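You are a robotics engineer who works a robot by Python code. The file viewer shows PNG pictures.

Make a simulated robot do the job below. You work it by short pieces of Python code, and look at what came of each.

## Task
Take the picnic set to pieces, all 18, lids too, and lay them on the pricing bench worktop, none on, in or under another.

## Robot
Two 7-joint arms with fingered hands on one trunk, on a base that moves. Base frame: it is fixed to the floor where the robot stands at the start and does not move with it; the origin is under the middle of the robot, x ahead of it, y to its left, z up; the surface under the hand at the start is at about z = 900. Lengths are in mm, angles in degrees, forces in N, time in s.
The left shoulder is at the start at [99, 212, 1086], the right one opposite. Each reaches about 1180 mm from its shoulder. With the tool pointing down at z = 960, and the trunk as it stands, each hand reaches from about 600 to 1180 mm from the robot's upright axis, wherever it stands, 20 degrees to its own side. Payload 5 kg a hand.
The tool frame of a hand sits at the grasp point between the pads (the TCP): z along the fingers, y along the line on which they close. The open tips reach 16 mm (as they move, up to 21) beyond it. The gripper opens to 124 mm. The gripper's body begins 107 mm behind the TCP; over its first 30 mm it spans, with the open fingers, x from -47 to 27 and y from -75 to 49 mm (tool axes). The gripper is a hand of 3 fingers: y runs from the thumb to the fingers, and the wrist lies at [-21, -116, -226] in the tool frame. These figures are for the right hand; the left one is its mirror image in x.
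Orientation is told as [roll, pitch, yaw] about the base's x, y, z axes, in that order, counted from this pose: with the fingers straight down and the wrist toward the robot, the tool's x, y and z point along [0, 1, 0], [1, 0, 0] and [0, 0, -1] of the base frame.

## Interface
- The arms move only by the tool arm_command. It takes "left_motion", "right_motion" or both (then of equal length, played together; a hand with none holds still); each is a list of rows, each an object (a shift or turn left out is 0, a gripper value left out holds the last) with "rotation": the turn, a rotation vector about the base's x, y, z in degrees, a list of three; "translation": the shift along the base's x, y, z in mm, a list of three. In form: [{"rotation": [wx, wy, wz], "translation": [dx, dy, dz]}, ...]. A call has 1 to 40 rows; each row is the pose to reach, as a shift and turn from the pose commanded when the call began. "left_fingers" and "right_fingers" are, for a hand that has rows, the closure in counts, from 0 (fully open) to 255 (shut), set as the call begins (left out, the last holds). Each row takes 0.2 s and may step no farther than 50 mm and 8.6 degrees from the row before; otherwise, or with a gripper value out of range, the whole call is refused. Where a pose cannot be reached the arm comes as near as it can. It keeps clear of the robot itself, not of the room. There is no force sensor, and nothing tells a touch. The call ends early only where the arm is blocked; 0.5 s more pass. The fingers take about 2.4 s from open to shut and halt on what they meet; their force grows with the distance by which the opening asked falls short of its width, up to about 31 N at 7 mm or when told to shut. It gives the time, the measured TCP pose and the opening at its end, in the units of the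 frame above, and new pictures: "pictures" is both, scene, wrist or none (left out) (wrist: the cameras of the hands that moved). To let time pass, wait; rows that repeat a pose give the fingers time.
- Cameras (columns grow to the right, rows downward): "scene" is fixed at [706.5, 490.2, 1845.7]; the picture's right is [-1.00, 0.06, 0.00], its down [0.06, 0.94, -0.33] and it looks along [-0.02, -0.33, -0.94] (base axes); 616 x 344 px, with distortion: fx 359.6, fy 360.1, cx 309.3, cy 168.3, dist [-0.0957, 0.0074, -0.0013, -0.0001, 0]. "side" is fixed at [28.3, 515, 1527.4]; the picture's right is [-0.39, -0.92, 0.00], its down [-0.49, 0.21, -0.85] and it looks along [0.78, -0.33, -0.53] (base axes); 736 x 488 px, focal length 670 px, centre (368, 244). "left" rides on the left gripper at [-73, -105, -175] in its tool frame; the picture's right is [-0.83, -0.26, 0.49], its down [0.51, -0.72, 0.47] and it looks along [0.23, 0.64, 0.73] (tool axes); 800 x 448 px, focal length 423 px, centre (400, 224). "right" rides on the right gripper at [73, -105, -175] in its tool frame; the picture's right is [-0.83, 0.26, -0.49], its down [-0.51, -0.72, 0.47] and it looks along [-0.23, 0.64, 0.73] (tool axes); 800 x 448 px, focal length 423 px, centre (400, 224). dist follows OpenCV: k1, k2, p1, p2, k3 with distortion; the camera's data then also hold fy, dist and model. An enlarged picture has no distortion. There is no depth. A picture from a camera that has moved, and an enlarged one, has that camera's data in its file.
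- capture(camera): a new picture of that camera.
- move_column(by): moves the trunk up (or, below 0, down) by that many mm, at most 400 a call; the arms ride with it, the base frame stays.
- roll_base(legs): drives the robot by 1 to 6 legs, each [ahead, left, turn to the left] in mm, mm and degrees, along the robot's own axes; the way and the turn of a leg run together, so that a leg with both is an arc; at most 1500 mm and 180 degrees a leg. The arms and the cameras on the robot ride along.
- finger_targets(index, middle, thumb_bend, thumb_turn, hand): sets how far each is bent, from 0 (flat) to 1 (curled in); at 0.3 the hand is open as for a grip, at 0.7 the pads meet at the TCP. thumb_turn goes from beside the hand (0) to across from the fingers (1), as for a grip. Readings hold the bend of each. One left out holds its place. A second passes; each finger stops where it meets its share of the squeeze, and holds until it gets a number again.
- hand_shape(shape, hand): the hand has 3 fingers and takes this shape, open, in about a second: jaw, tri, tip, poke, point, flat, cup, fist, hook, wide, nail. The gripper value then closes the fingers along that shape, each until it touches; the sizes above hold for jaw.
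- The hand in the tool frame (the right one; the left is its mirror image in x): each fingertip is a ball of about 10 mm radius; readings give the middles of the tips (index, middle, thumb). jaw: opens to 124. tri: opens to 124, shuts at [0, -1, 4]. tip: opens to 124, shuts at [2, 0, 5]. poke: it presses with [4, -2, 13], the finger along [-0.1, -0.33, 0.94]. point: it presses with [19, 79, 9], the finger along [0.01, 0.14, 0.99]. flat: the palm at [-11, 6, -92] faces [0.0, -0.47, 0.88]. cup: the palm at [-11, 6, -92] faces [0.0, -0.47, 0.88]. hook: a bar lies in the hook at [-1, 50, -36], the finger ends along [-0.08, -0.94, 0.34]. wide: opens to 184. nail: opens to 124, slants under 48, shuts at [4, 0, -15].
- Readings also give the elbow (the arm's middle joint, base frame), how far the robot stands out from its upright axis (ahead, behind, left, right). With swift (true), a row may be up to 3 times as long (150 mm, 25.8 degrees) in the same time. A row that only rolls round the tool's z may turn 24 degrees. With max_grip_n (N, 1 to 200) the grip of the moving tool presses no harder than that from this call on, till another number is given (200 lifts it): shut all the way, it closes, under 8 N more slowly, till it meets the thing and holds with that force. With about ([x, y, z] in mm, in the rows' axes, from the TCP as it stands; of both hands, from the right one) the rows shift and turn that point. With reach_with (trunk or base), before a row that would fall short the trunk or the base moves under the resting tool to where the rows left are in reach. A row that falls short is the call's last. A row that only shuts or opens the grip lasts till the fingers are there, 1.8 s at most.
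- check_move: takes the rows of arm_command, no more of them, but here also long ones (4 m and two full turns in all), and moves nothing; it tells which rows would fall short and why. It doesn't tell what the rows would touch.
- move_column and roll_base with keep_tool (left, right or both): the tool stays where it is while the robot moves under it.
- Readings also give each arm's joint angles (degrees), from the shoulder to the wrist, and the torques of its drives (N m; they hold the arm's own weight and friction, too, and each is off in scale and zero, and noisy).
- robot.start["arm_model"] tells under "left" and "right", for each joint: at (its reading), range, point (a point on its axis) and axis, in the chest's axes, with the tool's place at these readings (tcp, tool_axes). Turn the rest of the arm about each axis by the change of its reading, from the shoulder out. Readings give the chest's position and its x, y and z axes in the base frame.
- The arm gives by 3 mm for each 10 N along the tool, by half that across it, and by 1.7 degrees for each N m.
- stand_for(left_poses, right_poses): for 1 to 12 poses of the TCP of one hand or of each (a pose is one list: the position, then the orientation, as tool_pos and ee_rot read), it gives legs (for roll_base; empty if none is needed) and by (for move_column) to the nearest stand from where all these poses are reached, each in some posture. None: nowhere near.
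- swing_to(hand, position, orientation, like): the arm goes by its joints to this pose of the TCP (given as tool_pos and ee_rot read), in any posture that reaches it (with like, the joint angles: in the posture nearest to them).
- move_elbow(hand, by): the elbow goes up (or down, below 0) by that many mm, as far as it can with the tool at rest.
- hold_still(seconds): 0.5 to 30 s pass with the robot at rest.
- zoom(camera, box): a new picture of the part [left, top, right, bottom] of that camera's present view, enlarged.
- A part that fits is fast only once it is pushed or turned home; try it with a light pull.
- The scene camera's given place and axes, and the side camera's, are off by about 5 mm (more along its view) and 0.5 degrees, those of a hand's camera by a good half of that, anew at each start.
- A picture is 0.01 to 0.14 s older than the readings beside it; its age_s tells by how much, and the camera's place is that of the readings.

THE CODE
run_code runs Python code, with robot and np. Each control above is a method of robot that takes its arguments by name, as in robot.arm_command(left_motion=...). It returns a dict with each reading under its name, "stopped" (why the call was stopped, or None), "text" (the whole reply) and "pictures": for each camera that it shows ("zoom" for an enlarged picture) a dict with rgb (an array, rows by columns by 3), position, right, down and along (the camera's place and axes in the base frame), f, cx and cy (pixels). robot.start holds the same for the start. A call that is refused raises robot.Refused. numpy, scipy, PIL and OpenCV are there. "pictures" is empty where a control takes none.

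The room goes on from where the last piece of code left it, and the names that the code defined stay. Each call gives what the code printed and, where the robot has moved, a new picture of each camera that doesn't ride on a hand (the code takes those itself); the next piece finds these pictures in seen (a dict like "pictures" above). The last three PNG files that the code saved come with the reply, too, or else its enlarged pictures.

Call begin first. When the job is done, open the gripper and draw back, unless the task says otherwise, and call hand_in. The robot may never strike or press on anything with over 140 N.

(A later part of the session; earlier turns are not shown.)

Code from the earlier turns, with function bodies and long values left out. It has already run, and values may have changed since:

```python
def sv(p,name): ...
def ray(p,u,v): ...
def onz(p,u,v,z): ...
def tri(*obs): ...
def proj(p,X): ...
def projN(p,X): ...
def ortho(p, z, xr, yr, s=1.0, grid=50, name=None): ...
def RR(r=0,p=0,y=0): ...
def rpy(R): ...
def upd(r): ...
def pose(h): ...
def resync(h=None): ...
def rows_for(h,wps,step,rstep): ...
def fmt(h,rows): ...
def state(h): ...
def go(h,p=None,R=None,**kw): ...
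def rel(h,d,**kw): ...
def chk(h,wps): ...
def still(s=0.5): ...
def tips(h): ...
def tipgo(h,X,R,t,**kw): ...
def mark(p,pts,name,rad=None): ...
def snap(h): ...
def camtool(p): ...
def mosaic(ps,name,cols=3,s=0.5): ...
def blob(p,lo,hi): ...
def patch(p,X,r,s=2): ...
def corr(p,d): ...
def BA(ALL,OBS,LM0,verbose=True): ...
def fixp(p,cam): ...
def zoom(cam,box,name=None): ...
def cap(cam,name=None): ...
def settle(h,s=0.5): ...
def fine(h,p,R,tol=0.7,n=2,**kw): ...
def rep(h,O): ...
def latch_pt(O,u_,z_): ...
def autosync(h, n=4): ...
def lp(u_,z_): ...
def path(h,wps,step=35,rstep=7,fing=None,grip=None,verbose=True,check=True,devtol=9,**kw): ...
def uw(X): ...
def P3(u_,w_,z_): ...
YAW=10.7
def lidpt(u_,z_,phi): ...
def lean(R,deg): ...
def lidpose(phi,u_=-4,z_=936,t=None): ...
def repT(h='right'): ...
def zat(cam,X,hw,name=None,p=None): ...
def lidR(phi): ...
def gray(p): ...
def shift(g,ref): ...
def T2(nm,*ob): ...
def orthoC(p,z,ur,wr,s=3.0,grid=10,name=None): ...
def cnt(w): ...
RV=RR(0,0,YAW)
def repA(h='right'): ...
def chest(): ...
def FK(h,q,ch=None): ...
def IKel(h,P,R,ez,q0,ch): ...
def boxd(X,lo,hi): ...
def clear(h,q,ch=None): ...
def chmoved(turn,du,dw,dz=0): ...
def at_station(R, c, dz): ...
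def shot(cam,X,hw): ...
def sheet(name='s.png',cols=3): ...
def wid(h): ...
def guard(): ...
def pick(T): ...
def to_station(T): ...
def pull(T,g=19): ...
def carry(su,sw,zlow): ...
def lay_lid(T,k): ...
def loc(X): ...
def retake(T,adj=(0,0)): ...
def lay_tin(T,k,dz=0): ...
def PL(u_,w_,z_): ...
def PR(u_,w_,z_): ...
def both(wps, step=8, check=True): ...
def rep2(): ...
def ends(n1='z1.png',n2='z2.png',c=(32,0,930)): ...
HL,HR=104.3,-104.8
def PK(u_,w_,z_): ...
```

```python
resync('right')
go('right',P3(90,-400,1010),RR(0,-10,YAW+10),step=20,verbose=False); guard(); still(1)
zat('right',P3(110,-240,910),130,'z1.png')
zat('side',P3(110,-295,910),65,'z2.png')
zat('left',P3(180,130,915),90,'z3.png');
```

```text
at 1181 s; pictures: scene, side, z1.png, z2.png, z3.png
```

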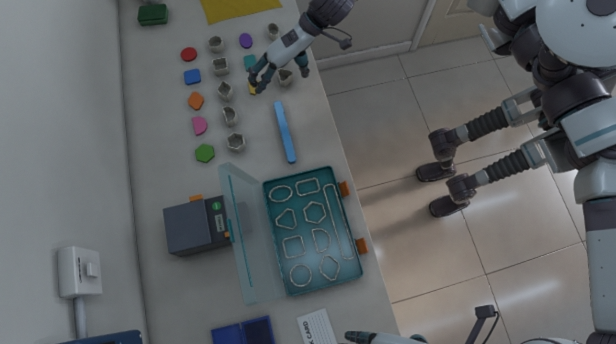

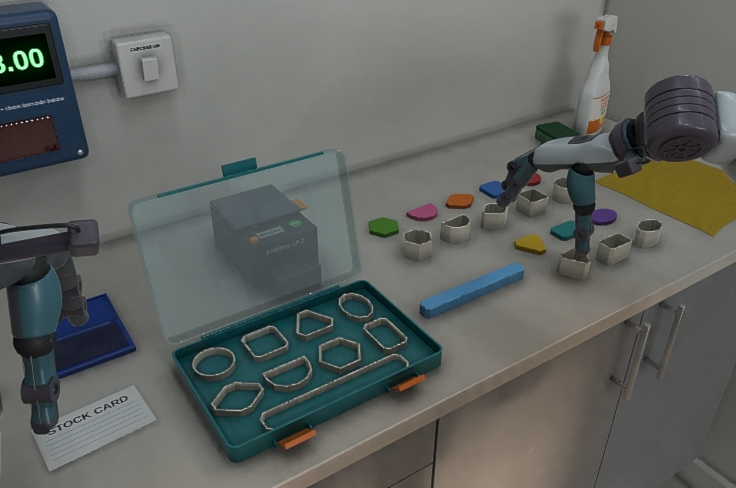

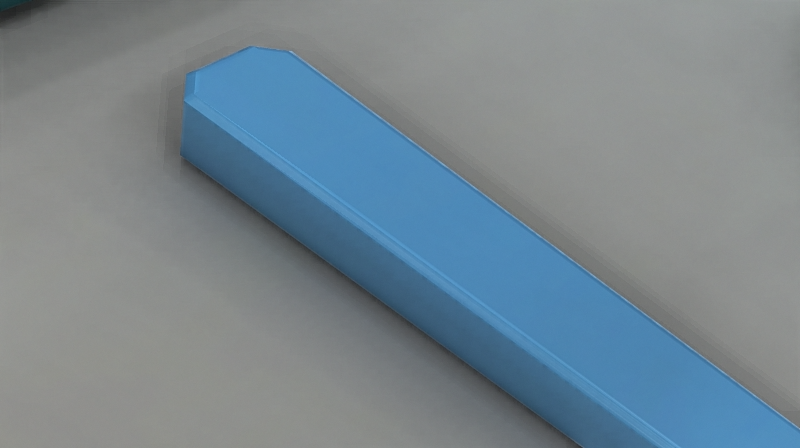

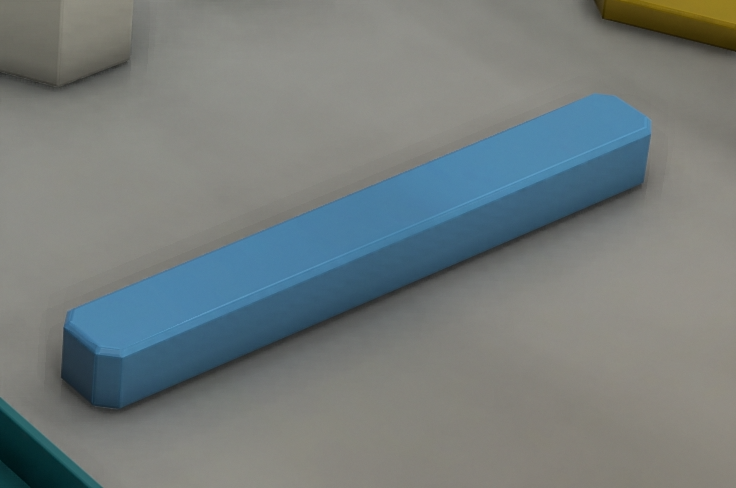

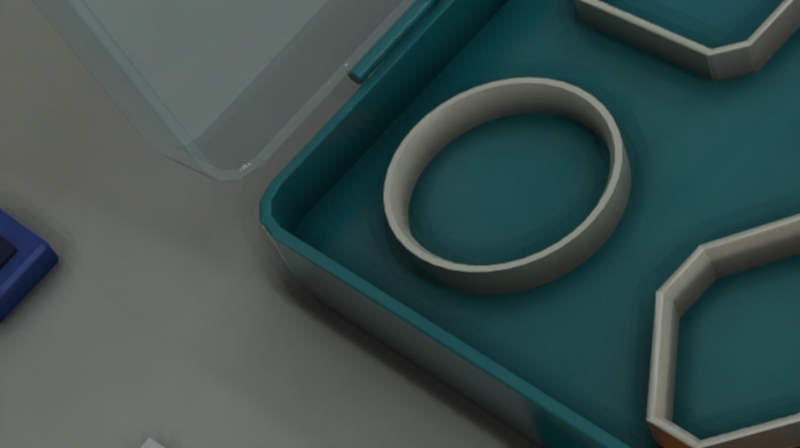

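```python
path('right',[(P3(70,-400,1110),RV),(P3(-60,-560,1180),RV)],step=25,fing=0,verbose=True); guard()
path('left',[(P3(-50,300,1180),RR(0,0,-5))],step=25,fing=0,verbose=True); guard(); still(2)
sc=zoom('scene',[140,0,400,310]); orthoC(sc,912,(-60,430),(-760,200),1.3,100,'o1.png')
zoom('side',[350,150,690,340],'z1.png');
```

```text
right t=1186.3 pos=[628.3, -258.6, 1181.3] rot=[0.3, 0.3, 10.7] w=117.1 J=[132.2, 73.4, -59.4, 117.1, 84.2, -95.8, 41.4]
left t=1188.2 pos=[474.3, 587.5, 1178.6] rot=[0.3, -0.3, -5.2] w=118.4 J=[116.9, 79.0, -44.0, 105.8, 91.9, -90.9, 10.7]
at 1191 s; pictures: scene, side, o1.png, z1.png
```

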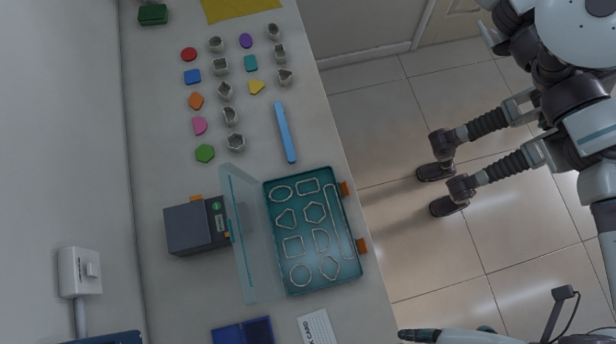

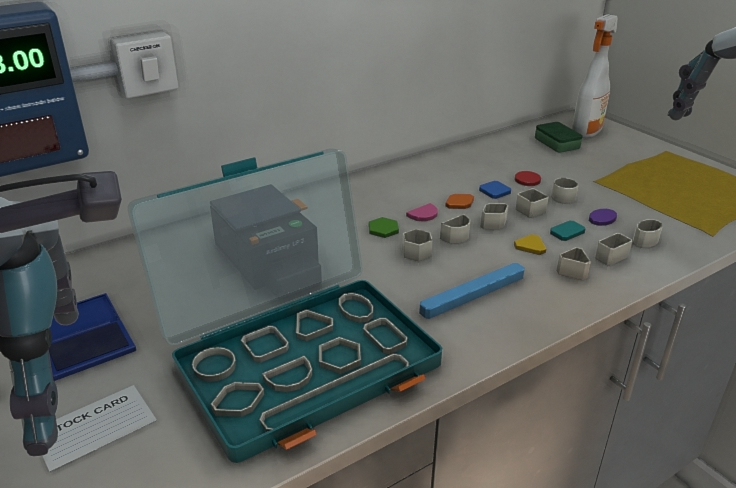

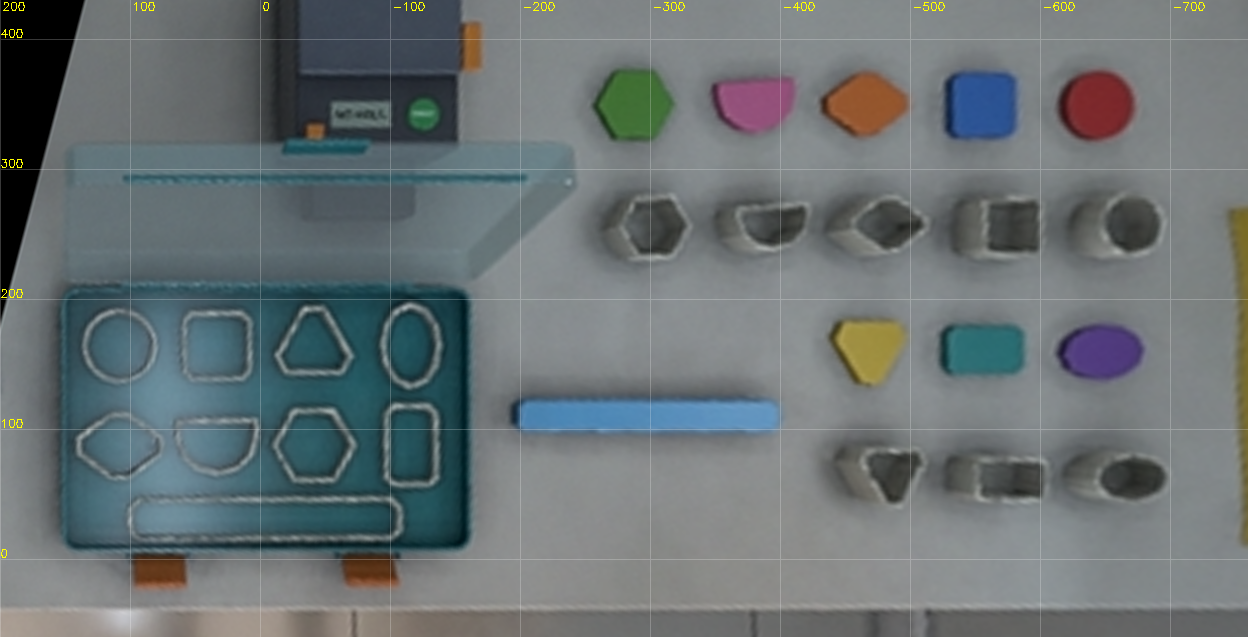

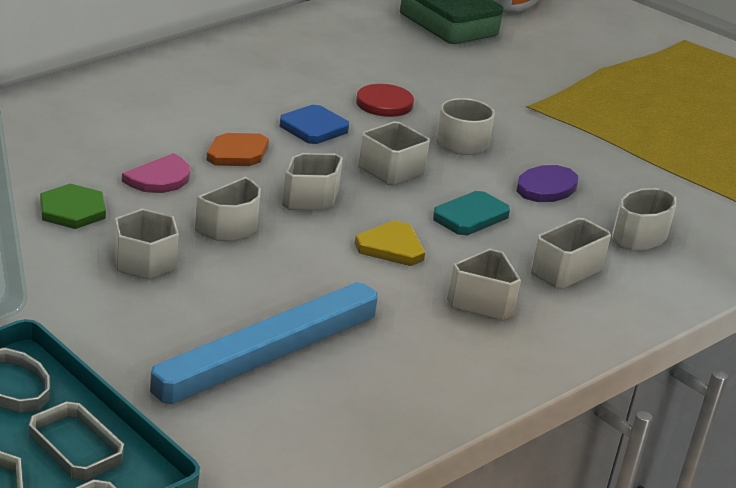

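Request:
hand_in()

```text
Handed in.
```

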